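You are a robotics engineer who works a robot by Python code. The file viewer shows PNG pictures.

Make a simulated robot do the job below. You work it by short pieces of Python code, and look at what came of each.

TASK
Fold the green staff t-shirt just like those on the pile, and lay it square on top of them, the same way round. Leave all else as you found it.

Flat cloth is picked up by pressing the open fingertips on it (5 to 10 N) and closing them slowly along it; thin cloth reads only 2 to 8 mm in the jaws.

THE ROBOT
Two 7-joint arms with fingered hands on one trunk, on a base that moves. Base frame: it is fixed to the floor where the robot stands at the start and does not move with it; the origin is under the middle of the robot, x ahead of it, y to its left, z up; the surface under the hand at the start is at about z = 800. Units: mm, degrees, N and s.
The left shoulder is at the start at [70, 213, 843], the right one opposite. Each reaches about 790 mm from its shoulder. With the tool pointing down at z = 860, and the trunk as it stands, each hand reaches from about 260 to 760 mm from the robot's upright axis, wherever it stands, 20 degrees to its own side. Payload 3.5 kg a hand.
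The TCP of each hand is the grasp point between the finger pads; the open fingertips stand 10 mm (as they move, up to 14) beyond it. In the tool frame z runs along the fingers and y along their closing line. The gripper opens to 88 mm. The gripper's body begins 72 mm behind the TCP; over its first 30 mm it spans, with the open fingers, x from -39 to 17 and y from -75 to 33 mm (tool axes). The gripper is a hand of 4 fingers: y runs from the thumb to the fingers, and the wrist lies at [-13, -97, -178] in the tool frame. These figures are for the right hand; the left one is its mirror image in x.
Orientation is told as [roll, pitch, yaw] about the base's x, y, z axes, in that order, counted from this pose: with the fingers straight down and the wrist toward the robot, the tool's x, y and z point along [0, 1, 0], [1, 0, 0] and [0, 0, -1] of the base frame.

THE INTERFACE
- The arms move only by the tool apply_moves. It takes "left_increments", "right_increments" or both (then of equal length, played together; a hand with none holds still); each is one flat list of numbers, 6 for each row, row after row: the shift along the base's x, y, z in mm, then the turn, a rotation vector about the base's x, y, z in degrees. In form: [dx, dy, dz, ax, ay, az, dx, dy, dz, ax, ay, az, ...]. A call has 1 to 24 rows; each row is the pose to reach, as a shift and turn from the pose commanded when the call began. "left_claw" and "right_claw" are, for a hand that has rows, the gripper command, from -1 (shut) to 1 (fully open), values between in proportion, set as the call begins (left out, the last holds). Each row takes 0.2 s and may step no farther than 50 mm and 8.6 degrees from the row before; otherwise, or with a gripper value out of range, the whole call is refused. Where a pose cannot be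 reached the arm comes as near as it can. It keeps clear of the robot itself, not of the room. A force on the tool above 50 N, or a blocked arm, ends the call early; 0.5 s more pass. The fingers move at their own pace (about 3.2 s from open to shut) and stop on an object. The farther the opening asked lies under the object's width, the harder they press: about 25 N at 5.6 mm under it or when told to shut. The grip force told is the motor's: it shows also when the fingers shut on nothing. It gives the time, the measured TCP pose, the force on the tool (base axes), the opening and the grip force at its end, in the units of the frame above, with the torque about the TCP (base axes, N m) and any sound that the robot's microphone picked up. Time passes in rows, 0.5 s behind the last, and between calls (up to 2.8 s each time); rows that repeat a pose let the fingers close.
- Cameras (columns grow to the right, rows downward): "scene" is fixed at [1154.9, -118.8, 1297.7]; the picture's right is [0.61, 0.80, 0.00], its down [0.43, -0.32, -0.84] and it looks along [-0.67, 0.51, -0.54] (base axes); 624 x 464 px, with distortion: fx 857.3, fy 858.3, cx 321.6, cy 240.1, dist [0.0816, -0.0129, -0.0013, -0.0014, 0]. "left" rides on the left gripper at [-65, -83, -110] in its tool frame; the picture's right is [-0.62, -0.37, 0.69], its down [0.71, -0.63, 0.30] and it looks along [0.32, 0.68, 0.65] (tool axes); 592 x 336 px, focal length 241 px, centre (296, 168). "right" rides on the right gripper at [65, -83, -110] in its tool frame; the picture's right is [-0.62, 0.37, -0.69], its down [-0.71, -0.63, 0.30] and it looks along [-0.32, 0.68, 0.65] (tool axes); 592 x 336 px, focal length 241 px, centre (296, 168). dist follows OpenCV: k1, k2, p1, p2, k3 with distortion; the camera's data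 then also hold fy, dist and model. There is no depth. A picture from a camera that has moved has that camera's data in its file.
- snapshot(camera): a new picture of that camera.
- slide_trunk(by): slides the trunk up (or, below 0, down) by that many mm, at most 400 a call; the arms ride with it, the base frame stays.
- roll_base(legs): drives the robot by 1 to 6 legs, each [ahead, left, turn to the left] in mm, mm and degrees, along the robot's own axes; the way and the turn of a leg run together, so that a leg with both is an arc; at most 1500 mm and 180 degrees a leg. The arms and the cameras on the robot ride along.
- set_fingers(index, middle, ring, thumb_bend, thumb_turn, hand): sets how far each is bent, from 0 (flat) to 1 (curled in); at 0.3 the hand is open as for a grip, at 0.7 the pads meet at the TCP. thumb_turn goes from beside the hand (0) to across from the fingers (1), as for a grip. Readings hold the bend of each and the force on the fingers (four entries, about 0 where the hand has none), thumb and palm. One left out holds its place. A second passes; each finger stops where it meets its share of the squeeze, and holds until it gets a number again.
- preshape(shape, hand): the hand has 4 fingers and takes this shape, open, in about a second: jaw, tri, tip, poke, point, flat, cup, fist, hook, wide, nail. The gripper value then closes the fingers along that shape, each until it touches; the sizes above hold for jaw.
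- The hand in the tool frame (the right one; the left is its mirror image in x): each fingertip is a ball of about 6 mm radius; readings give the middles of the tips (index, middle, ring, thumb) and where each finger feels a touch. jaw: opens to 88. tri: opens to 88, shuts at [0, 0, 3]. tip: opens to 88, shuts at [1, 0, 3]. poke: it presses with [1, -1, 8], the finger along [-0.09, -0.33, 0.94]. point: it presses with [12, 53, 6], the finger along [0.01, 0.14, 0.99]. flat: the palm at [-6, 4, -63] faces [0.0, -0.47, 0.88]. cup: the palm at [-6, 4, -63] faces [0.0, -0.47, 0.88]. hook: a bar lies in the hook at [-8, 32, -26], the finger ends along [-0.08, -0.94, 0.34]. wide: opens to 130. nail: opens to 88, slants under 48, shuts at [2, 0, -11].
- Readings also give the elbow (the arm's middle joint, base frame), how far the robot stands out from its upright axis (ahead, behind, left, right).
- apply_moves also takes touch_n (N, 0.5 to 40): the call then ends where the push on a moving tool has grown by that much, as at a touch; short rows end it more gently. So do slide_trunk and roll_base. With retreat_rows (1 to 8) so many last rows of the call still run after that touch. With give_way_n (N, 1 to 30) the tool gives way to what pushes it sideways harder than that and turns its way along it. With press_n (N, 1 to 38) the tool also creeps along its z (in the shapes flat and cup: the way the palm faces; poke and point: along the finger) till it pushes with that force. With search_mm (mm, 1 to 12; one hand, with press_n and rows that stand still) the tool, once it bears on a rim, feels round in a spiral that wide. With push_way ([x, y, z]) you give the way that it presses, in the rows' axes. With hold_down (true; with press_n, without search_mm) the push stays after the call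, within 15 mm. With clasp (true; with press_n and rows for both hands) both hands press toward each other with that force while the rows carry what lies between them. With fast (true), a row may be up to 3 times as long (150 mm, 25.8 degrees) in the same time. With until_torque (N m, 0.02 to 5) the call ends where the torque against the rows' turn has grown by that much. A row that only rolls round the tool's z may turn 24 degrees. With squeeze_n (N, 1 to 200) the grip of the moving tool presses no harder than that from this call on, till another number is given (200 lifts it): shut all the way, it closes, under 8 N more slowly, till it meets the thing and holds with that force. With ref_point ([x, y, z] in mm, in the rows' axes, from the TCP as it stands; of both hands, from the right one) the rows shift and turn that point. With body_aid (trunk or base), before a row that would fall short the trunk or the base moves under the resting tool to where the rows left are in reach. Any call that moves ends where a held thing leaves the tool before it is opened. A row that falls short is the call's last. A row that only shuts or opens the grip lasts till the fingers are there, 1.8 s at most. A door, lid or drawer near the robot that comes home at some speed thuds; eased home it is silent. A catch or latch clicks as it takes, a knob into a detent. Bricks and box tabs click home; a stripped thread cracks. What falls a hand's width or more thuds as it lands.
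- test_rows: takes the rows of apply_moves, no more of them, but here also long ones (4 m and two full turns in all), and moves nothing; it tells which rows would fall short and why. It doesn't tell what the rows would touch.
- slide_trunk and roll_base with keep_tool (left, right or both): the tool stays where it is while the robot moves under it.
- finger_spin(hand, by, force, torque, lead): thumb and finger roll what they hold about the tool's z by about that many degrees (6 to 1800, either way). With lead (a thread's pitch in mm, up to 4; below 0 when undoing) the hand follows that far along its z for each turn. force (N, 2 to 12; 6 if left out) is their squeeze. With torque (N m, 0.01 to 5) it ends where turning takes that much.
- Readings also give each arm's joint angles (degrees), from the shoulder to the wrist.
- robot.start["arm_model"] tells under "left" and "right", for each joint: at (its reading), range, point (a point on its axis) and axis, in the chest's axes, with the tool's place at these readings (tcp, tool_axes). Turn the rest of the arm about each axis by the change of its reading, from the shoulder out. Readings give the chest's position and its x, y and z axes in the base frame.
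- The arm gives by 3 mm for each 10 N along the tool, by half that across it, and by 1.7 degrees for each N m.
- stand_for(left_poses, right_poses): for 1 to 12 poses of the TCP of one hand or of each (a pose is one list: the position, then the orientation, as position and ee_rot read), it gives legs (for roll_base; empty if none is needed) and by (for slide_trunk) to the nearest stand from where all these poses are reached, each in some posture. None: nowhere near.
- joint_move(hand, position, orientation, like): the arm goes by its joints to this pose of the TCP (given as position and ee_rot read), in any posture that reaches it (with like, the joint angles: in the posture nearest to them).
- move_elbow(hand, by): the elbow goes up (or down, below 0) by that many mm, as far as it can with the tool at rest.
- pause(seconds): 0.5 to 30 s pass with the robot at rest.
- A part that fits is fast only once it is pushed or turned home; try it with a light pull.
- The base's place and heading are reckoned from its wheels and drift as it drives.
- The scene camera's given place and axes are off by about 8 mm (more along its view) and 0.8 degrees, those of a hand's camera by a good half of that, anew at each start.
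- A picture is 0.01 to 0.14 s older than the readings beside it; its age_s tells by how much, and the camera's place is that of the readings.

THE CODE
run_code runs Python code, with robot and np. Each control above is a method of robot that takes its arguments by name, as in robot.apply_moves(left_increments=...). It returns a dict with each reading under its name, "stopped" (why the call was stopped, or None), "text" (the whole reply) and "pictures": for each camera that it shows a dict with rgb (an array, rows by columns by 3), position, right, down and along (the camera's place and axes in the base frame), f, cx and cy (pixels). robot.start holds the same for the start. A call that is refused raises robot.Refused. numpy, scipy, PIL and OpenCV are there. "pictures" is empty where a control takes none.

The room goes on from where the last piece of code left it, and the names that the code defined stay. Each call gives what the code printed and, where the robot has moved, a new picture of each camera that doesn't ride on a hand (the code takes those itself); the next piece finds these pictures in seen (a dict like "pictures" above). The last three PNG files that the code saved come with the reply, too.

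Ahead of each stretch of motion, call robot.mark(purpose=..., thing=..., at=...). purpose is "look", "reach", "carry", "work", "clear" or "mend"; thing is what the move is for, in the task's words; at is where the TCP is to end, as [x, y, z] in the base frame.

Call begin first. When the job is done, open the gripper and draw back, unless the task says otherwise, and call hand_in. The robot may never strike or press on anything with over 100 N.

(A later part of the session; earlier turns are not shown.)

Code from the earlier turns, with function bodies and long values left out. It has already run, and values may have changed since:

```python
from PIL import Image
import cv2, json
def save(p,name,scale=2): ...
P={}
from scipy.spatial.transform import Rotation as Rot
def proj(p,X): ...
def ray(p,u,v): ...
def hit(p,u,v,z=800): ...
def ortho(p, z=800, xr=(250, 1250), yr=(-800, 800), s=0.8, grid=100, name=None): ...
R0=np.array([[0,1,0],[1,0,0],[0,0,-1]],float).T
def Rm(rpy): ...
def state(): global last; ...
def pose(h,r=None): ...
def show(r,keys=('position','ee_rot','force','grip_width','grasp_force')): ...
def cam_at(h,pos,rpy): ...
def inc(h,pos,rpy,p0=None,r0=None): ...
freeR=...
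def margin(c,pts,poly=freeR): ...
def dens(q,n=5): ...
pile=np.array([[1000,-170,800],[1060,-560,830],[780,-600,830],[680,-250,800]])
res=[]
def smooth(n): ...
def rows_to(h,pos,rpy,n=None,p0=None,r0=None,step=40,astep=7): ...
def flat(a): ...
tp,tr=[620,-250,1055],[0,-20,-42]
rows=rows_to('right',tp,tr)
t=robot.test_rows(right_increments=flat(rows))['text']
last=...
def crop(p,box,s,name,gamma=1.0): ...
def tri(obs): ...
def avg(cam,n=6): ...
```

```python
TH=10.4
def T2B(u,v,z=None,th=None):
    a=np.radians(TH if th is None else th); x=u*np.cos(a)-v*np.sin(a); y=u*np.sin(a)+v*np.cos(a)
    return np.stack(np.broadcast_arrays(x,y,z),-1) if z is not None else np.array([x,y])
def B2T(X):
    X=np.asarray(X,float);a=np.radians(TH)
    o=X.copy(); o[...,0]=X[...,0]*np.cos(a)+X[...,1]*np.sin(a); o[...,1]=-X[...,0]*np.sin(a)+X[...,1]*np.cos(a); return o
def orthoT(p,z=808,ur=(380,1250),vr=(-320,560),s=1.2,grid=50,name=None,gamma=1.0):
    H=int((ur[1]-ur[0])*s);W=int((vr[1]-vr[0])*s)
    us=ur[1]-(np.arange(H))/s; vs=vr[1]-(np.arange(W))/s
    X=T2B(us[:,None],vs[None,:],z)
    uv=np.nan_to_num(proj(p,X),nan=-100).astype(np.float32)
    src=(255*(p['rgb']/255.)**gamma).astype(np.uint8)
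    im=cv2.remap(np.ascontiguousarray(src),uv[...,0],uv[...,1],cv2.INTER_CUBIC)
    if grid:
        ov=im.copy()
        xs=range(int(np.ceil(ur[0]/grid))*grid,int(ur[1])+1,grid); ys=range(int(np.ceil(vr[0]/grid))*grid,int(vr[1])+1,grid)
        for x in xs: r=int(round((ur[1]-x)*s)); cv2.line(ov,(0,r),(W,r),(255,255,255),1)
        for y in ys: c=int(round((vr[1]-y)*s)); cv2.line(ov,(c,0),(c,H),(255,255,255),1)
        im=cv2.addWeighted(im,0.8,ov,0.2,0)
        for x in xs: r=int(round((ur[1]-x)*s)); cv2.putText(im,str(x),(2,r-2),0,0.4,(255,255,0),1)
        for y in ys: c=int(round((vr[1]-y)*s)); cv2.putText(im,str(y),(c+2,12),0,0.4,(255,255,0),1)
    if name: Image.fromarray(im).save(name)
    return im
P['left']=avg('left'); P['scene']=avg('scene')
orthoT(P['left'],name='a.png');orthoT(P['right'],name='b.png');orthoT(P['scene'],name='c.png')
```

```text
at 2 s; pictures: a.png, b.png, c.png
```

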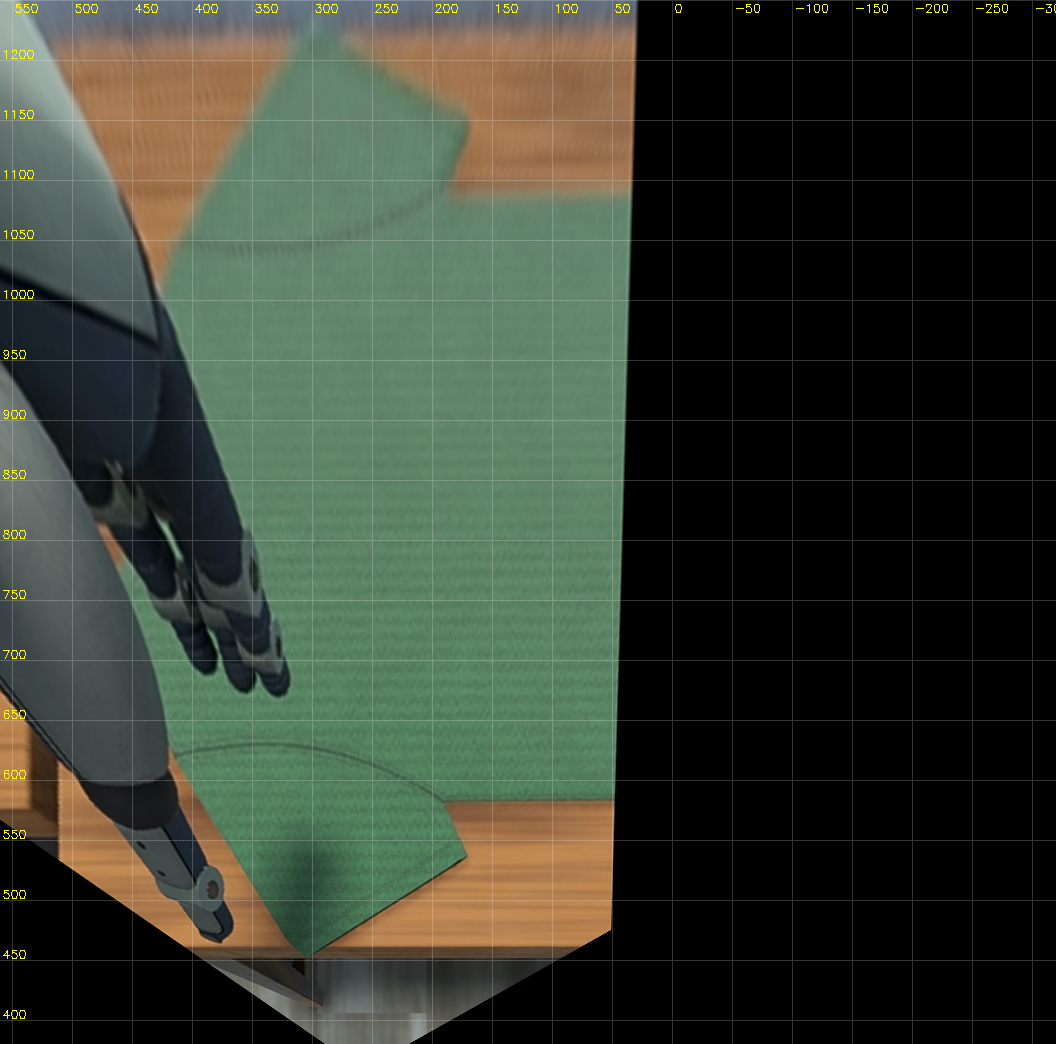

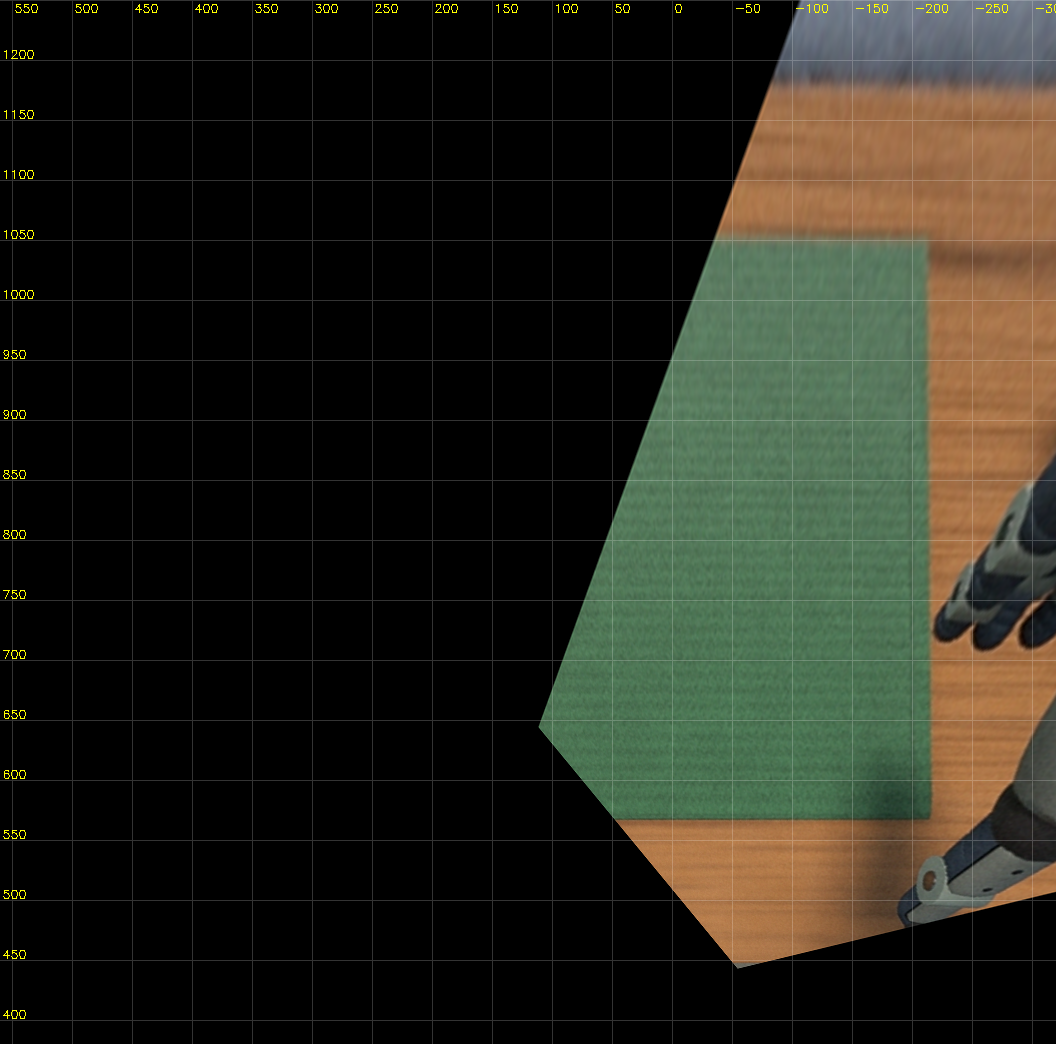

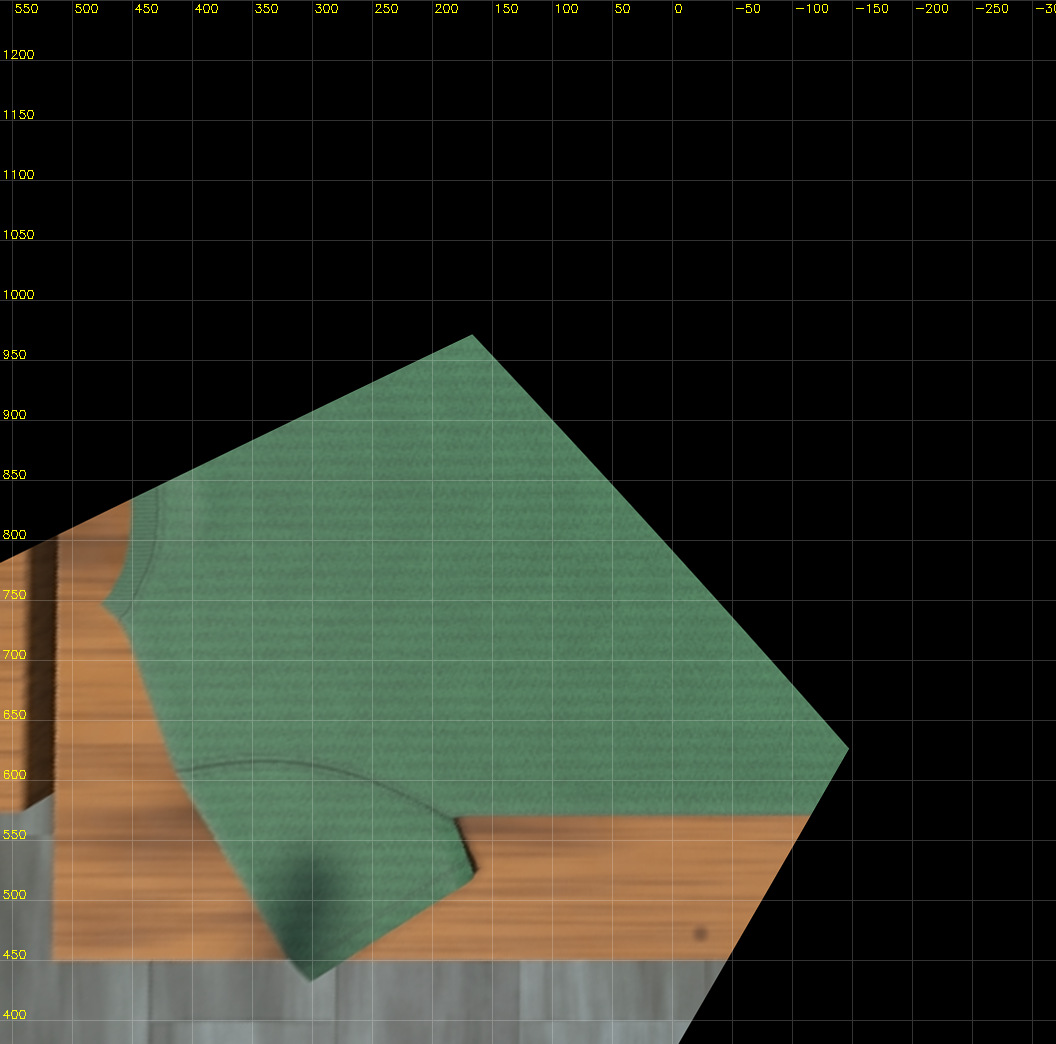

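```python
from scipy.optimize import least_squares
AM=robot.start['arm_model']
def fk(h,q):
    m=AM[h];R=np.eye(3);t=np.zeros(3);pts=[]
    for i in range(7):
        a=np.array(m['axis'][i]);a=a/np.linalg.norm(a);p=np.array(m['point'][i])
        pts.append(R@p+t)
        Ri=Rot.from_rotvec(a*np.radians(q[i]-m['at'][i])).as_matrix()
        t=R@(p-Ri@p)+t;R=R@Ri
    return R@np.array(m['tcp'])+t, R@np.array(m['tool_axes']).T, np.array(pts)
X,Rt,pts=fk('right',last['right_joint angles'])
print(np.array(last['chest axes']).T@X+last['chest position'],last['right_position'],Rot.from_matrix(Rt@R0.T).as_euler('xyz',degrees=True))
def ik(h,pos,rpy,q0=None,w=0.02):
    m=AM[h];lo,hi=np.array(m['range']).T;lo=lo+3;hi=hi-3
    q0=np.clip(np.array(m['at'] if q0 is None else q0,float),lo+.1,hi-.1);Rg=Rm(rpy).as_matrix()@R0
    def f(q):
        X,R,_=fk(h,q)
        return np.r_[X-pos,3*Rot.from_matrix(R@Rg.T).as_rotvec(degrees=True),w*(q-q0)]
    s=least_squares(f,q0,bounds=(lo,hi),max_nfev=60)
    return s.x,np.linalg.norm(s.fun[:3]),np.linalg.norm(s.fun[3:6])/3
# forward reach from the axis, for shoulder heights and pitches (chest frame), left hand
for ch in (843,943,1043,1143):
  for pit in (20,0,-20,-40):
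    ok=[]
    q=None
    for x in range(250,951,25):
        q,e,a=ik('left',np.array([x,230,815-ch]),[0,pit,0],q)
        if e<1.5 and a<1: ok.append(x)
    print(ch,pit,ok[:1],ok[-1:])
```

```text
[ 617.4671506  -251.68372388 1056.28651094] [620.1, -251.0, 1055.3] [  0.07885757 -20.17691281 -41.83192901]
843 20 [425] [650]
843 0 [500] [725]
843 -20 [525] [800]
843 -40 [500] [825]
943 20 [375] [675]
943 0 [425] [750]
943 -20 [475] [800]
943 -40 [500] [825]
1043 20 [350] [675]
1043 0 [425] [750]
1043 -20 [450] [800]
1043 -40 [450] [475]
1143 20 [325] [675]
1143 0 [375] [725]
1143 -20 [375] [775]
1143 -40 [250] [475]
at 2 s; pictures: none, as the robot has not moved
```

```python
rng=np.random.default_rng(0)
def ikm(h,pos,rpy,n=6,q0=None):
    m=AM[h];lo,hi=np.array(m['range']).T
    best=None
    for k in range(n):
        s=q0 if (k==0) else rng.uniform(lo+5,hi-5)
        q,e,a=ik(h,np.array(pos,float),rpy,s,w=0.005)
        if best is None or e+3*a<best[1]+3*best[2]-0.3: best=(q,e,a)
        if best[1]<1 and best[2]<0.5: break
    return best
for ch in (843,993,1143):
  for x in (280,350,450,600,720):
    q,e,a=ikm('left',[x,230,815-ch],[0,0,0])
    print(ch,x,q.round(),round(e),round(a,1),'elbow',(fk('left',q)[2][3]+[0,0,ch]).round())
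for x in (280,350,450,600,720,760):
    print(x,robot.test_rows(left_increments=inc('left',[x,300,815],[0,0,0]))['text'].split('\n')[0])
```

```text
843 280 [167.  58.  69. 141.  81. -35. -10.] 33 11.1 elbow [ 118.  447. 1017.]
843 350 [164.  58.  67. 141.  81. -20. -10.] 4 1.4 elbow [ 127.  449. 1012.]
843 450 [161.  46.  48. 122.  65. -11. -20.] 0 0.0 elbow [ 158.  410. 1045.]
843 600 [142. -20. -43.  84. -50. -18.  25.] 0 0.0 elbow [ 260.  130. 1054.]
843 720 [120.   2. -19.  30. -30. -49.  24.] 0 0.0 elbow [336. 231. 968.]
993 280 [126.  71.  75. 141.  81.  -9. -21.] 55 21.6 elbow [ 172.  482. 1060.]
993 350 [120.  65.  78. 141.  81.   5. -15.] 27 10.3 elbow [ 202.  466. 1065.]
993 450 [150. -20. -26. 133. -33.  15.  -2.] 0 0.0 elbow [ 232.  123. 1223.]
993 600 [130. -20. -35.  94. -36.   1.  18.] 0 0.0 elbow [ 301.  127. 1156.]
993 720 [109.  -7. -38.  44. -37. -20.  34.] 0 0.0 elbow [ 354.  196. 1070.]
1143 280 [ 99.   1. -38. 141. -81.  47. -60.] 43 9.3 elbow [ 362.  236. 1169.]
1143 350 [ 26.  62. 140. 141.  81.  55. -36.] 6 1.1 elbow [ 156.  465. 1017.]
1143 450 [118. -20. -26. 124. -30.  39.   4.] 0 0.0 elbow [ 328.  123. 1254.]
1143 600 [107. -20. -36.  87. -29.  16.  23.] 0 0.0 elbow [ 345.  127. 1205.]
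1143 720 [ 89.  -3. -35.  32. -26. -14.  33.] 0 0.0 elbow [ 363.  211. 1117.]
280 left hand would fall short: row 1 (row 1: the arm would meet the robot's body; short by 131.0 mm and 0.0 degrees; the last pose is in reach with the trunk moved by -150.0 mm; with body_aid the robot looks for a place from which the rows are in reach)
350 left hand would fall short: row 1 (row 1: the arm would meet the robot's body; short by 75.0 mm and 0.0 degrees; the last pose is in reach with the trunk moved by -150.0 mm; with body_aid the robot looks for a place from which the rows are in reach)
450 every row is in reach
600 every row is in reach
720 every row is in reach
760 left hand would fall short: row 1 (row 1: the arm is stretched; short by 34.0 mm and 0.0 degrees; no clear posture reaches the last pose from here; it does with the base 100.0 mm ahead and 0.0 to the left; it does with the tool turned by [21.0, -21.0, 0.0] degrees about the base axes; with body_aid the robot looks for a place from which the rows are in reach)
at 2 s; pictures: scene
```

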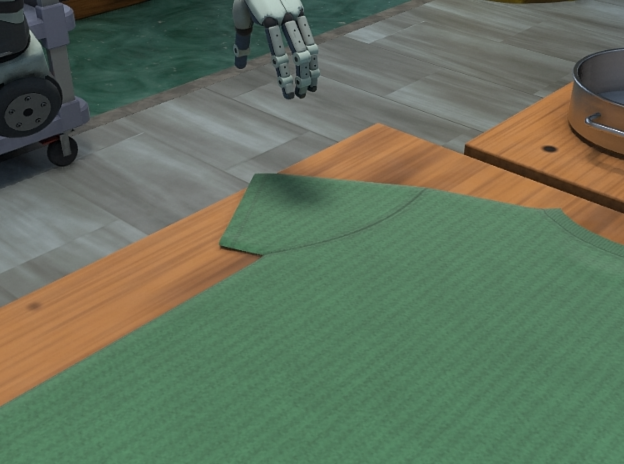

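```python
def skew(a): return np.array([[0,-a[2],a[1]],[a[2],0,-a[0]],[-a[1],a[0],0]])
_M={}
for h in ('left','right'):
    m=AM[h];A=np.array(m['axis']);A/=np.linalg.norm(A,axis=1)[:,None]
    _M[h]=(A,np.array(m['point']),np.array(m['at']),[skew(a) for a in A],np.array(m['tcp']),np.array(m['tool_axes']).T,np.array(m['range']).T)
def fkj(h,q):
    A,Pp,at,K,tcp,TA,_=_M[h];R=np.eye(3);t=np.zeros(3);pts=np.zeros((7,3));ax=np.zeros((7,3))
    for i in range(7):
        pts[i]=R@Pp[i]+t;ax[i]=R@A[i];a=np.radians(q[i]-at[i])
        Ri=np.eye(3)+np.sin(a)*K[i]+(1-np.cos(a))*K[i]@K[i]
        t=R@(Pp[i]-Ri@Pp[i])+t;R=R@Ri
    X=R@tcp+t
    J=np.vstack([np.cross(ax,X-pts).T*np.pi/180,3*ax.T])
    return X,R@TA,J,pts
def ik2(h,pos,Rg,q0,it=60,mg=2):
    lo,hi=_M[h][6];lo=lo+mg;hi=hi-mg;q=np.clip(np.array(q0,float),lo,hi)
    for k in range(it):
        X,R,J,pts=fkj(h,q);E=Rg@R.T
        w=np.array([E[2,1]-E[1,2],E[0,2]-E[2,0],E[1,0]-E[0,1]])/2;s=np.linalg.norm(w);an=np.degrees(np.arctan2(s,(np.trace(E)-1)/2))
        e=np.r_[pos-X,3*w/(s+1e-9)*an]
        if np.linalg.norm(e)<0.3: break
        W=np.ones(7)
        for _ in range(3):
            Jw=J*W;dq=W*(Jw.T@np.linalg.solve(Jw@Jw.T+0.3*np.eye(6),e))
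            bl=((q<=lo+1e-6)&(dq<0))|((q>=hi-1e-6)&(dq>0))
            if not bl.any(): break
            W[bl]=0
        dq*=min(1,15/(np.abs(dq).max()+1e-9));q=np.clip(q+dq,lo,hi)
    return q,np.linalg.norm(e),pts
def RG(rpy): return Rm(rpy).as_matrix()@R0
for ch in (843,950,1000,1050,1100,1150,1200,1260):
    out=[]
    for lat in (242,300):
      for pit in (0,20):
        q0,_,_=ik2('left',np.array([560,lat,825-ch]),RG([0,pit,0]),AM['left']['at'])
        lim=[]
        for sg in (-1,1):
            q=q0;x=560
            while 150<x<950:
                q1,e,_=ik2('left',np.array([x+sg*10,lat,825-ch]),RG([0,pit,0]),q)
                if e>1: break
                q=q1;x+=sg*10
            lim.append(x)
        out.append((lat,pit,lim))
    print(ch,out)
print(tri([(P['right'],353.7,130.2),(P['pile1'],53.5,37.5)]),tri([(P['right'],349,133),(P['pile1'],5,35)]),tri([(P['right'],353.7,130.2),(P['pile1'],5,35)]))
```

```text
843 [(242, 0, [470, 730]), (242, 20, [410, 660]), (300, 0, [410, 720]), (300, 20, [360, 650])]
950 [(242, 0, [400, 750]), (242, 20, [340, 680]), (300, 0, [390, 740]), (300, 20, [310, 670])]
1000 [(242, 0, [410, 750]), (242, 20, [340, 680]), (300, 0, [390, 740]), (300, 20, [320, 680])]
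1050 [(242, 0, [410, 750]), (242, 20, [340, 680]), (300, 0, [390, 740]), (300, 20, [320, 680])]
1100 [(242, 0, [390, 740]), (242, 20, [330, 680]), (300, 0, [370, 740]), (300, 20, [310, 670])]
1150 [(242, 0, [360, 730]), (242, 20, [310, 670]), (300, 0, [340, 720]), (300, 20, [290, 660])]
1200 [(242, 0, [310, 720]), (242, 20, [270, 660]), (300, 0, [270, 710]), (300, 20, [240, 650])]
1260 [(242, 0, [310, 690]), (242, 20, [150, 640]), (300, 0, [150, 680]), (300, 20, [150, 630])]
(array([1038.9, -192.7,  788.7]), [[0.8, -1.8], [1.2, 3.6]]) (array([ 932.1, -146.8,  835.1]), [[1.9, -4.1], [3.3, 9.1]]) (array([ 921.3, -144.2,  849. ]), [[0.9, -2.2], [2.1, 5.0]])
at 2 s; pictures: none, as the robot has not moved
```

```python
robot.mark(purpose='reach',thing='green t-shirt',at=[418,375,1235])
last=robot.slide_trunk(by=300); show(last); print(last['chest position'],last['stands out'])
P['l2']=avg('left');P['r2']=avg('right')
save(P['l2'],'left.png');save(P['r2'],'right.png',3)
orthoT(P['l2'],z=805,name='a.png')
```

```text
t 6.7 stopped: None
  left {'position': [418.5, 375.4, 1234.5], 'ee_rot': [-0.4, -0.1, -0.4], 'force': [-0.1, 0.0, 0.0], 'grip_width': 87.7, 'grasp_force': 0.1}
  right {'position': [620.5, -250.9, 1353.9], 'ee_rot': [-0.1, -20.0, -41.8], 'force': [-0.7, 0.1, -0.6], 'grip_width': 87.7, 'grasp_force': 0.1}
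[3.3, 1.1, 1141.6] [670.0, 260.0, 430.0, 310.0]
at 7 s; pictures: scene, left.png, right.png, a.png
```

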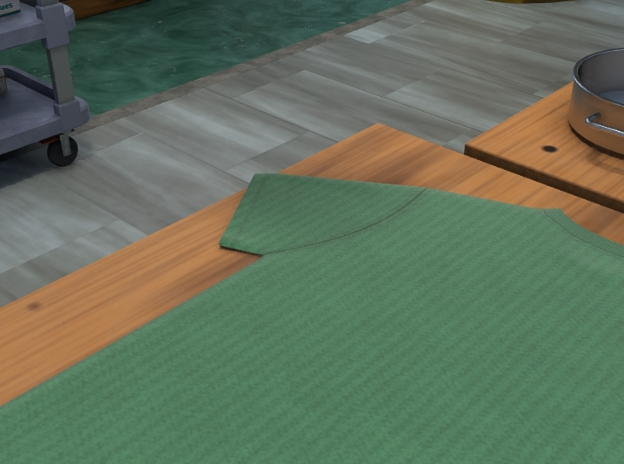

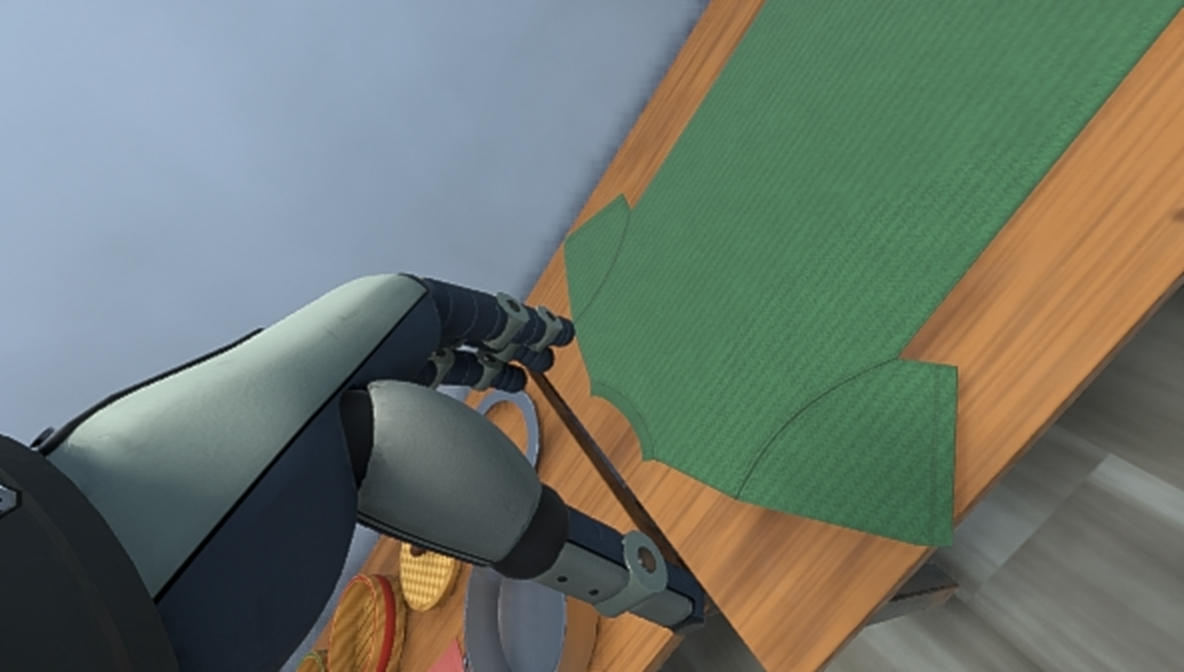

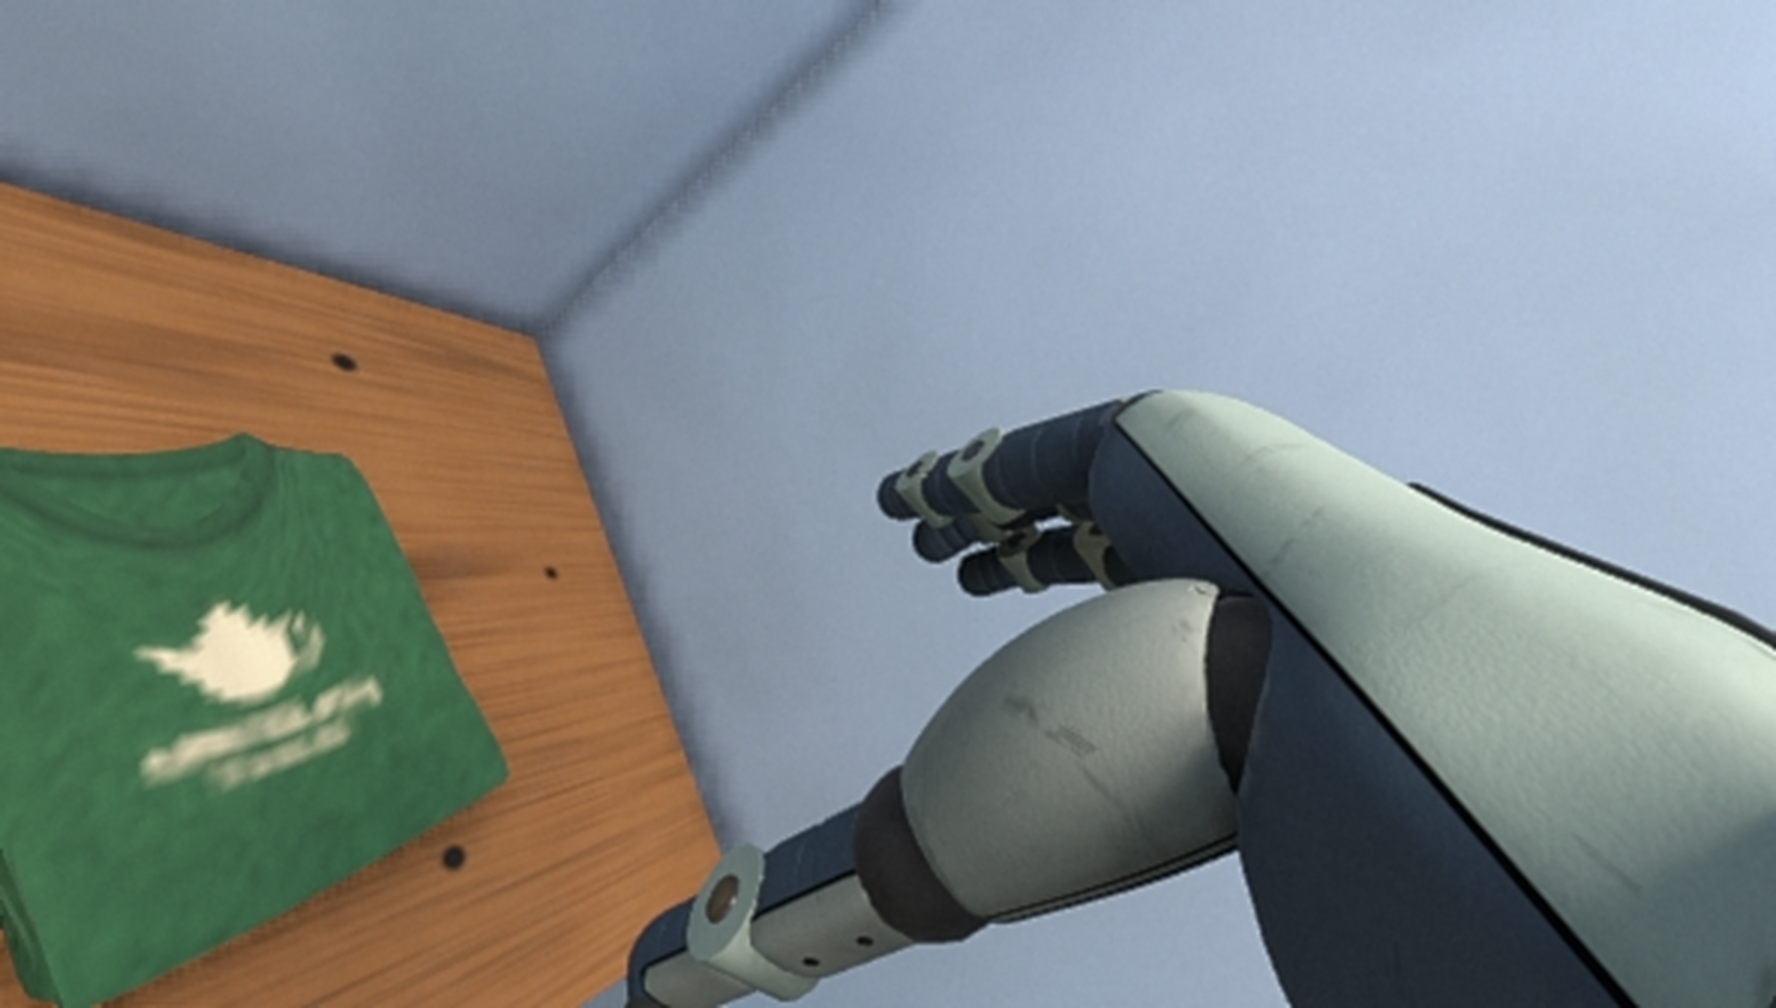

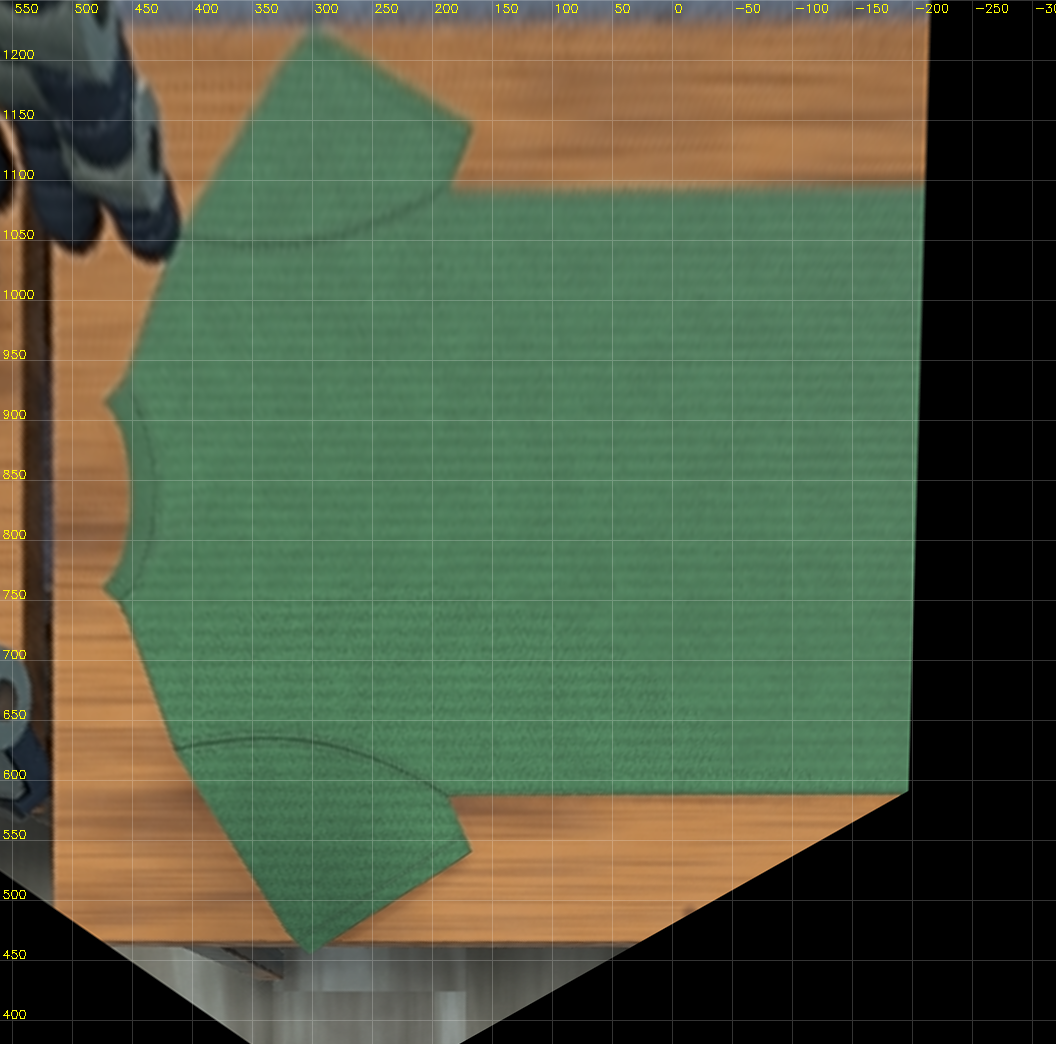

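```python
def sheet(items,name,R=12,s=10,cols=6):
    tiles=[]
    for k,u,v,lab in items:
        im=P[k]['rgb'];M=np.array([[s,0,(R-u)*s],[0,s,(R-v)*s]],float)
        t=cv2.warpAffine((255*(im/255.)**0.7).astype(np.uint8),M,(2*R*s,2*R*s),flags=cv2.INTER_CUBIC)
        cv2.drawMarker(t,(R*s,R*s),(255,0,0),cv2.MARKER_CROSS,14,1);cv2.putText(t,k+' '+lab,(2,12),0,0.45,(255,255,0),1);tiles.append(t)
    while len(tiles)%cols: tiles.append(np.zeros_like(tiles[0]))
    Image.fromarray(np.vstack([np.hstack(tiles[i:i+cols]) for i in range(0,len(tiles),cols)])).save(name)
F={'armpit':{'scene':(262,255),'left':(380.5,112),'l2':(450,178.5)},
'slow':{'scene':(220,244),'left':(423,108.5),'l2':(478.5,183)},
'stip':{'scene':(255,173.5),'left':(408.5,267),'l2':(475,272)},
'seam':{'scene':(425.5,188),'left':(270.5,232.5),'l2':(367.5,248.5)},
'neck':{'scene':(561,208),'l2':(321,229.5)},
'flow':{'left':(243,44.5),'l2':(311.5,97)},
'farm':{'left':(245,53.5),'l2':(315,104)},
'ftip':{'left':(214,76.5),'l2':(282.5,119)},
'k0':{'scene':(34,305),'l2':(590,107)},
'k1':{'pile1':(172.7,53.7),'r2':(114.2,120.3)},
'k2':{'pile1':(246.7,142.4),'r2':(183.3,190.6)},
'k3':{'pile1':(236.7,236.3),'r2':(151,285.5),'right':(402,322)},
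'pneck':{'pile1':(148.5,65),'r2':(81,144.3)},
'pspout':{'pile1':(126,129.5),'r2':(44.5,217.7)},
'ptxt':{'pile1':(208.5,170.5),'r2':(126,234)},
'pc':{'pile1':(252,207),'r2':(169,258)},
'pot':{'scene':(549,148.7),'left':(206.3,293)}}
it=[(k,u,v,n) for n,d in F.items() for k,(u,v) in d.items()]
sheet(it[:20],'a.png',cols=5);sheet(it[20:],'b.png',cols=5)
```

```text
at 7 s; pictures: a.png, b.png
```

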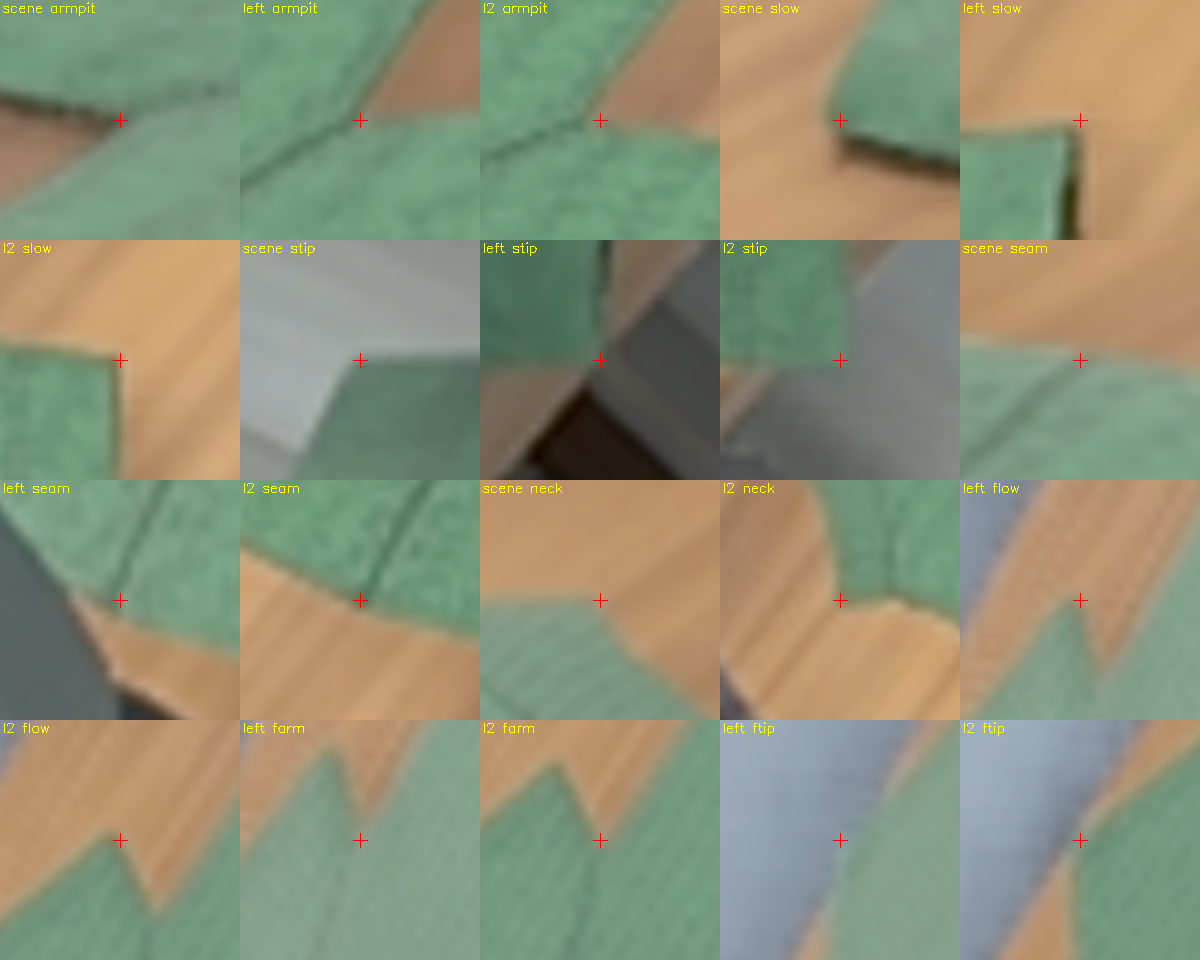

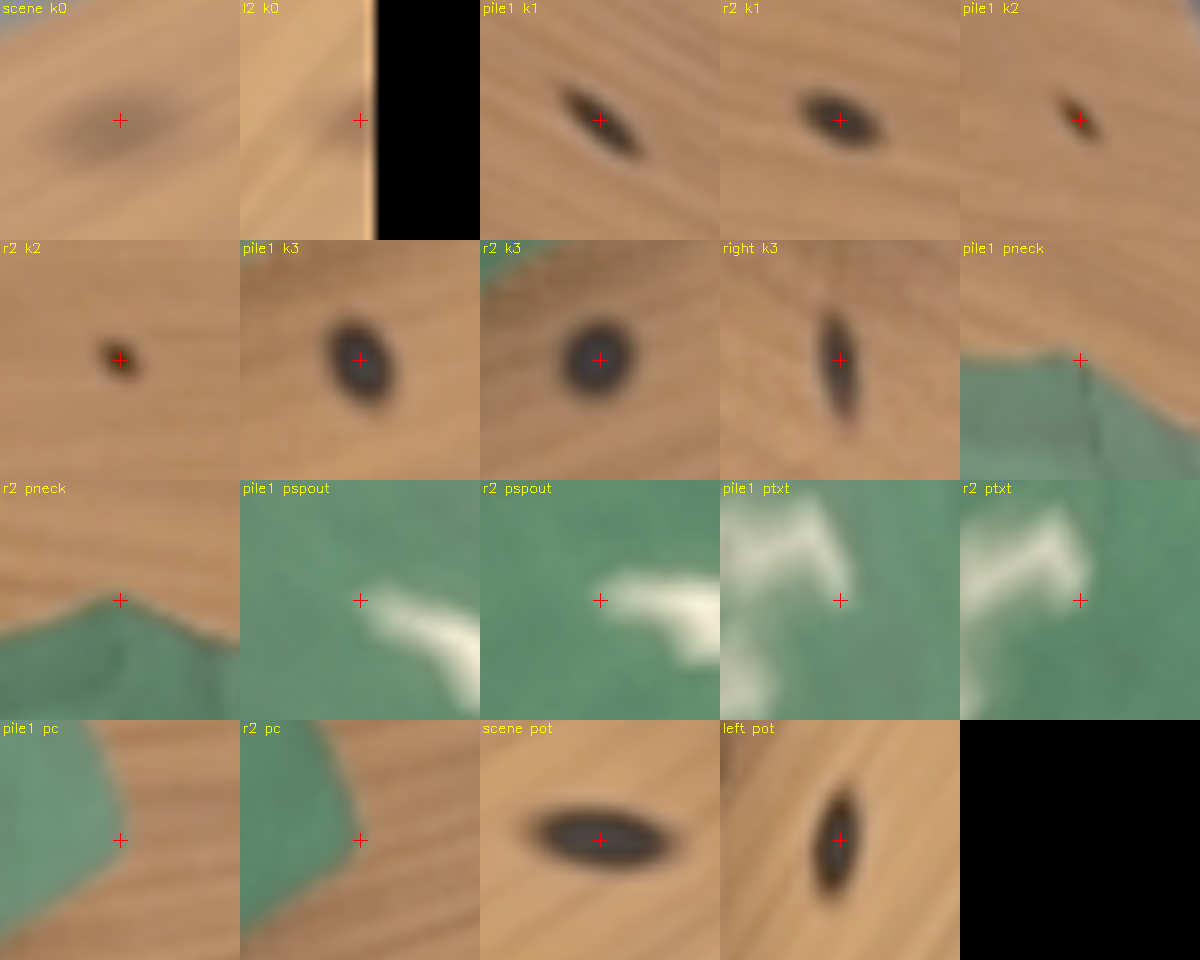

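```python
F['armpit']['l2']=(448.7,178.3);F['armpit']['scene']=(262,255.3);F['slow']['left']=(421.7,109);F['slow']['scene']=(218.7,244.3);F['slow']['l2']=(478.2,182.6)
F['stip']={'scene':(254.3,173),'left':(408.5,267.3),'l2':(475.4,273)}
F['seam']['left']=(269.8,233.3);F['neck']={'scene':(560.4,207.5),'l2':(321,230.5)}
F['flow']={'left':(242.3,43.5),'l2':(310.7,96)};F['farm']['left']=(245.3,52);F['farm']['l2']=(315,103.7);del F['ftip']
F['k0']={'scene':(33.6,305.7),'l2':(590.3,107.4)};F['k1']['pile1']=(172.7,54.1);F['k3']['right']=(401.8,322.6);F['k3']['r2']=(150.7,285.5)
F['pneck']={'pile1':(147.6,64.2),'r2':(81,143.7)};F['ptxt']={'pile1':(205.6,163.6),'r2':(123.2,229)};F['pspout']={'pile1':(127,130),'r2':(45.3,217.4)};F['pc']={'pile1':(252,208.6),'r2':(168.7,259)}
from scipy.ndimage import map_coordinates
def greenness(p):
    a=p['rgb'].astype(float);return (a[...,1]-a[...,0])/(a.sum(-1)+30)
def edgepts(k,a,b,n=8,w=5):
    g=greenness(P[k]);a=np.array(a,float);b=np.array(b,float);d=(b-a)/np.linalg.norm(b-a);nn=np.array([-d[1],d[0]]);o=[]
    s=np.arange(-w,w+.01,.1)
    for t in np.linspace(0,1,n):
        c=a+t*(b-a);pr=np.mean([map_coordinates(g,[(c[1]+j*d[1]+s*nn[1]),(c[0]+j*d[0]+s*nn[0])],order=1) for j in (-1,0,1)],0)
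        mid=(pr[:10].mean()+pr[-10:].mean())/2;i=np.argmin(abs(pr-mid));o.append(c+s[i]*nn)
    return np.array(o)
L={'near':[('scene',edgepts('scene',(8,401),(245,264))),('left',edgepts('left',(388,101),(454,5))),('l2',edgepts('l2',(457,170),(586,8))),('right',edgepts('right',(6,110),(250,250)))],
   'far':[('left',edgepts('left',(250,44),(273,4))),('l2',edgepts('l2',(321,94),(379,5))),('right',edgepts('right',(280,4),(321,58)))],
   'hem':[('right',edgepts('right',(262,243),(290,165))),('right',edgepts('right',(300,137),(322,74)))]}
CAM={'scene':'scene','left':'left','l2':'left','right':'right','pile1':'right','r2':'right'}
POST={'scene':None,'left':'a','l2':'a','right':'b','pile1':'c','r2':'c'}
def corr(p,d,e=None):
    B=np.array([p['right'],p['down'],p['along']]).T
    B2=B@Rot.from_rotvec(d[3:],degrees=True).as_matrix();pos=p['position']+B@d[:3]
    if e is not None: B2=Rot.from_rotvec(e[3:],degrees=True).as_matrix()@B2;pos=pos+e[:3]
    q=dict(p);q.update(position=pos,right=B2[:,0],down=B2[:,1],along=B2[:,2]);return q
names=list(F);X0=np.array([tri([(P[k],*uv) for k,uv in F[n].items()])[0] for n in names])
def unpack(x):
    D={'scene':x[0:6],'left':x[6:12],'right':x[12:18]};E={'a':x[18:24],'b':x[24:30],'c':x[30:36],None:None}
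    return D,E,x[36:42],x[42:].reshape(-1,3)
def res(x):
    D,E,(zt,zc,th,un,uf,vh),X=unpack(x);C={k:corr(P[k],D[CAM[k]],E[POST[k]]) for k in CAM};r=[]
    r+=list(D['scene']/[6,6,10,.6,.6,.6])+list(D['left']/[3.5,3.5,3.5,.4,.4,.4])+list(D['right']/[3.5,3.5,3.5,.4,.4,.4])
    for k in 'abc': r+=list(E[k]/[2,2,2,.2,.2,.2])
    r+=[(zt-800)/5,(zc-zt-4)/2]
    for n,Xi in zip(names,X):
        for k,uv in F[n].items(): r+=list((proj(C[k],Xi)-uv)/0.6)
        if n[0]=='k': r.append((Xi[2]-zt)/0.5)
        elif n in('armpit','seam','neck','farm','slow','flow'): r.append((Xi[2]-zc)/2)
    a=np.radians(th)
    for n,val,dv in (('near',un,[np.cos(a),np.sin(a)]),('far',uf,[np.cos(a),np.sin(a)]),('hem',vh,[-np.sin(a),np.cos(a)])):
        for k,pts in L[n]:
            for u,v in pts:
                H=hit(C[k],u,v,zc-1);r.append((H[:2]@dv-val)/(1.5 if n!='far' else 3))
    return np.array(r)
x0=np.r_[np.zeros(36),800,804,10.4,575,1070,-214,X0.ravel()]
S=least_squares(res,x0,loss='soft_l1');D,E,g,X=unpack(S.x)
np.set_printoptions(suppress=True,precision=2)
print(S.cost,D,E,g,sep='\n')
for n,Xi in zip(names,X): print(n,B2T(Xi))
C={k:corr(P[k],D[CAM[k]],E[POST[k]]) for k in CAM}
orthoT(C['l2'],z=g[1],name='a.png')
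zp=np.mean([X[names.index(n)][2] for n in('pspout','ptxt')]);print(zp)
orthoT(C['pile1'],z=zp,ur=(550,1050),vr=(-750,-250),s=2,name='b.png')
```

```text
13.205114788080522
{'scene': array([ 4.84,  1.18, 18.41, -0.22,  0.43, -0.25]), 'left': array([ 1.92, -0.16, -2.06, -0.5 ,  0.09,  0.35]), 'right': array([ 4.16, -2.43,  7.89,  0.05,  0.45, -0.06])}
{'a': array([-0.59, -0.59,  0.02,  0.06,  0.09,  0.  ]), 'b': array([ 2.25,  0.78, -0.71,  0.07, -0.06,  0.03]), 'c': array([-1.15, -0.67,  0.77, -0.08,  0.07, -0.08]), None: None}
[ 801.5   804.1    10.52  580.29 1076.87 -225.16]
armpit [578.33 189.83 803.14]
slow [533.4  171.14 805.34]
stip [447.53 305.58 804.49]
seam [617.41 416.57 803.82]
neck [753.56 481.17 803.59]
flow [1129.33  170.21  804.81]
farm [1082.3   187.65  803.68]
k0 [482.43 -10.96 801.61]
k1 [1102.47 -626.53  801.48]
k2 [ 858.94 -783.42  801.5 ]
k3 [ 608.57 -608.32  801.52]
pneck [ 988.54 -522.19  821.03]
pspout [ 794.23 -433.21  837.67]
ptxt [ 748.12 -559.91  836.89]
pc [ 651.56 -651.95  827.36]
pot [669.07 605.43 801.51]
837.2827370280633
at 7 s; pictures: a.png, b.png
```

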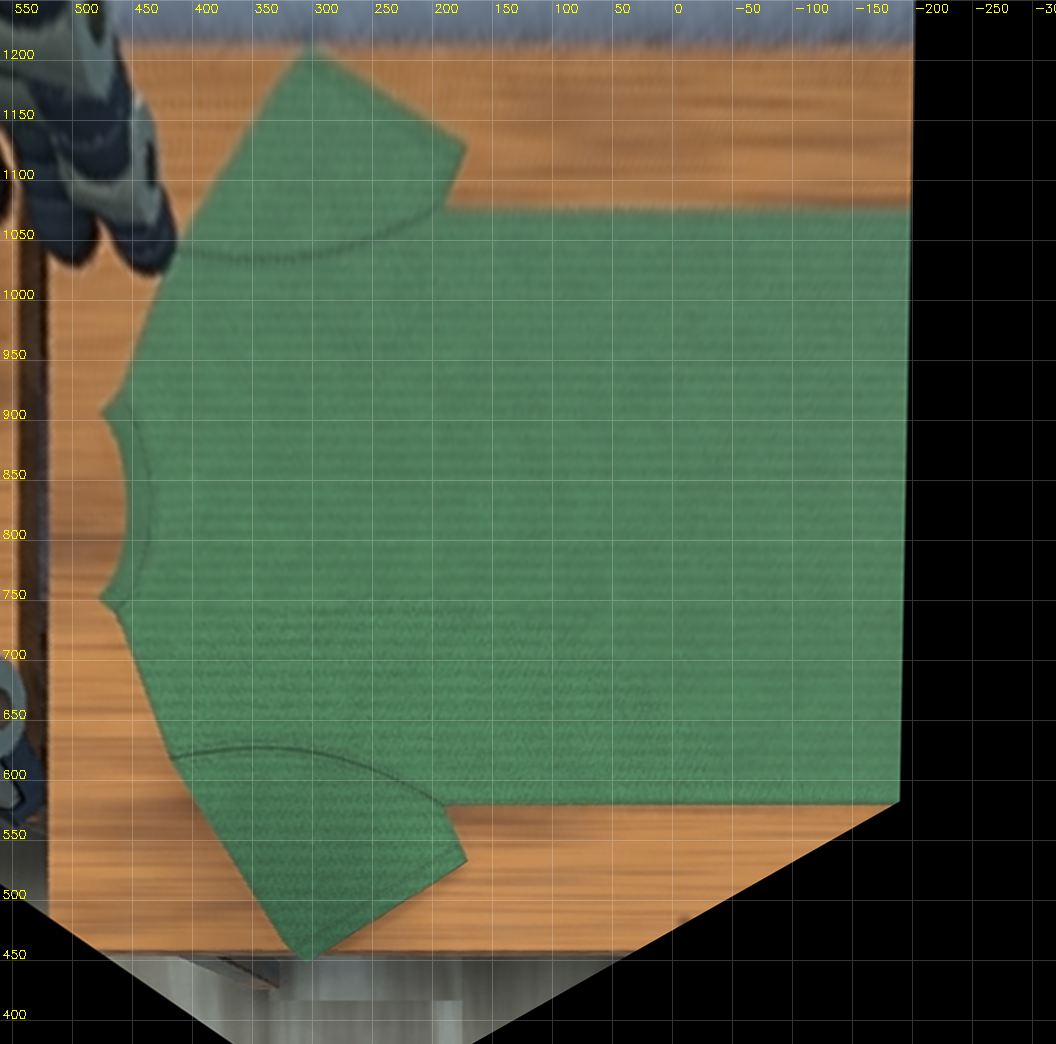

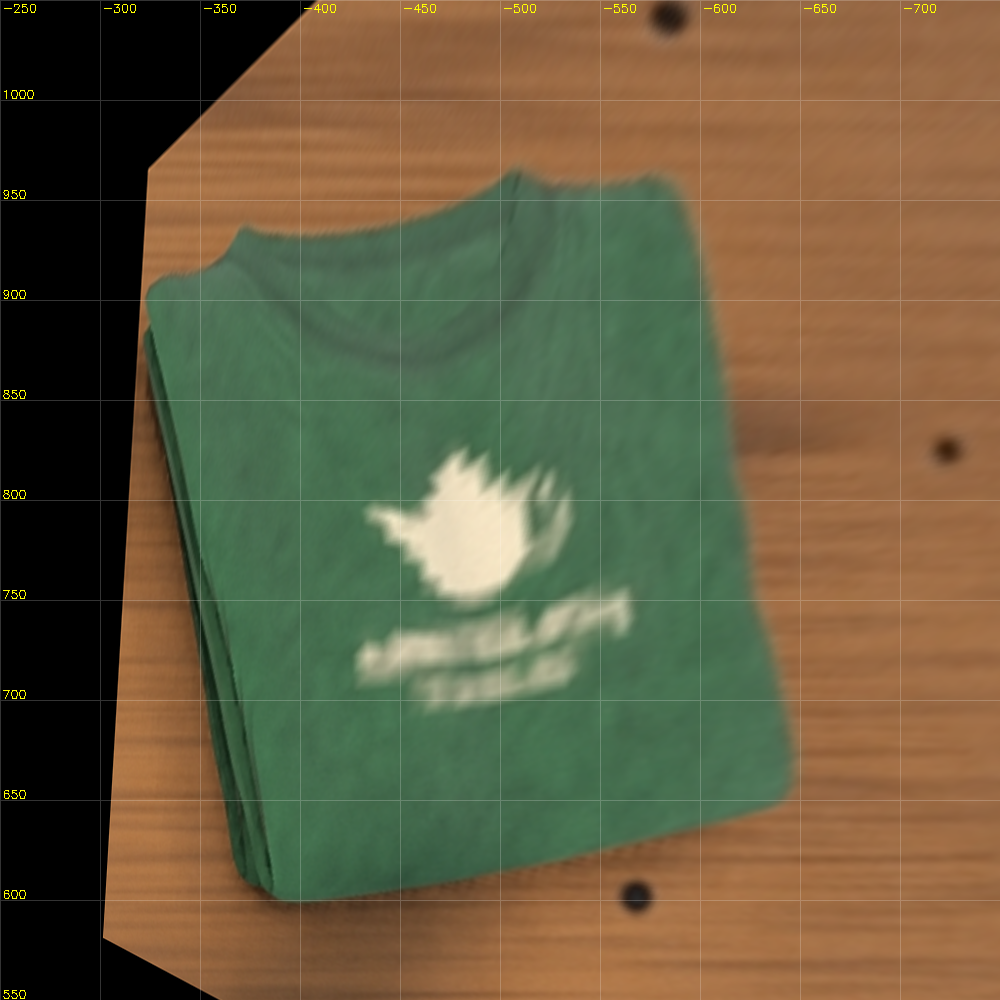

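```python
from scipy.spatial.transform import Slerp
def ease(n):
    t=np.arange(1,n+1)/n
    return 0.5*t+0.5*(3*t*t-2*t**3)
def tp(u,v,z): return T2B(np.array(float(u)),np.array(float(v)),np.array(float(z)))
def trpy(yaw=0,pitch=0,roll=0): return [roll,pitch,yaw+TH]
def path_rows(h,poses,p0=None,r0=None):
    return np.array([inc(h,p,r,p0,r0) for p,r in poses])
def line(h,pos,rpy,n):
    d=np.array(inc(h,pos,rpy));return np.array([d*t for t in ease(n)])
def go(L=None,R=None,test=True,**kw):
    global last
    a={}
    if L is not None: a['left_increments']=flat(L)
    if R is not None: a['right_increments']=flat(R)
    if test:
        t=robot.test_rows(**a)['text']
        if 'fall short' in t: print('NOT RUN:',t); return None
    last=robot.apply_moves(**a,**kw); show(last); return last
def cam(c,n=4):
    return corr(avg(c,n),D[c])
def claw(w): return 2*w/88-1
gL=tp(505,297,845);gR=tp(617,-194,845)
robot.mark(purpose='reach',thing='green t-shirt: near sleeve and near hem corner',at=list(map(float,gL)))
r=go(line('left',gL,trpy(),15),line('right',gR,trpy(),15),left_claw=claw(54),right_claw=claw(50))
print(last['left_fingertips'],last['right_fingertips'],last['chest position'])
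P['l3']=avg('left');P['r3']=avg('right')
save(P['l3'],'left.png');save(P['r3'],'right.png')
orthoT(corr(P['r3'],D['right']),z=804,ur=(450,850),vr=(-350,50),s=2,name='a.png')
```

```text
t 10.9 stopped: None
  left {'position': [441.4, 382.7, 847.1], 'ee_rot': [0.0, 0.1, 10.4], 'force': [0.1, -0.1, -0.1], 'grip_width': 55.4, 'grasp_force': 0.0}
  right {'position': [640.7, -79.1, 846.8], 'ee_rot': [0.1, 0.0, 10.0], 'force': [0.1, 0.1, 0.3], 'grip_width': 50.8, 'grasp_force': 0.1}
[[-4.7, 33.3, 4.5], [8.6, 33.0, 2.7], [22.9, 32.1, 0.0], [-0.1, -34.4, 2.7]] [[5.1, 30.3, 3.4], [-8.8, 31.7, 3.4], [-22.7, 30.9, 0.1], [-0.1, -32.0, 3.0]] [4.1, 1.0, 1142.6]
at 11 s; pictures: scene, left.png, right.png, a.png
```

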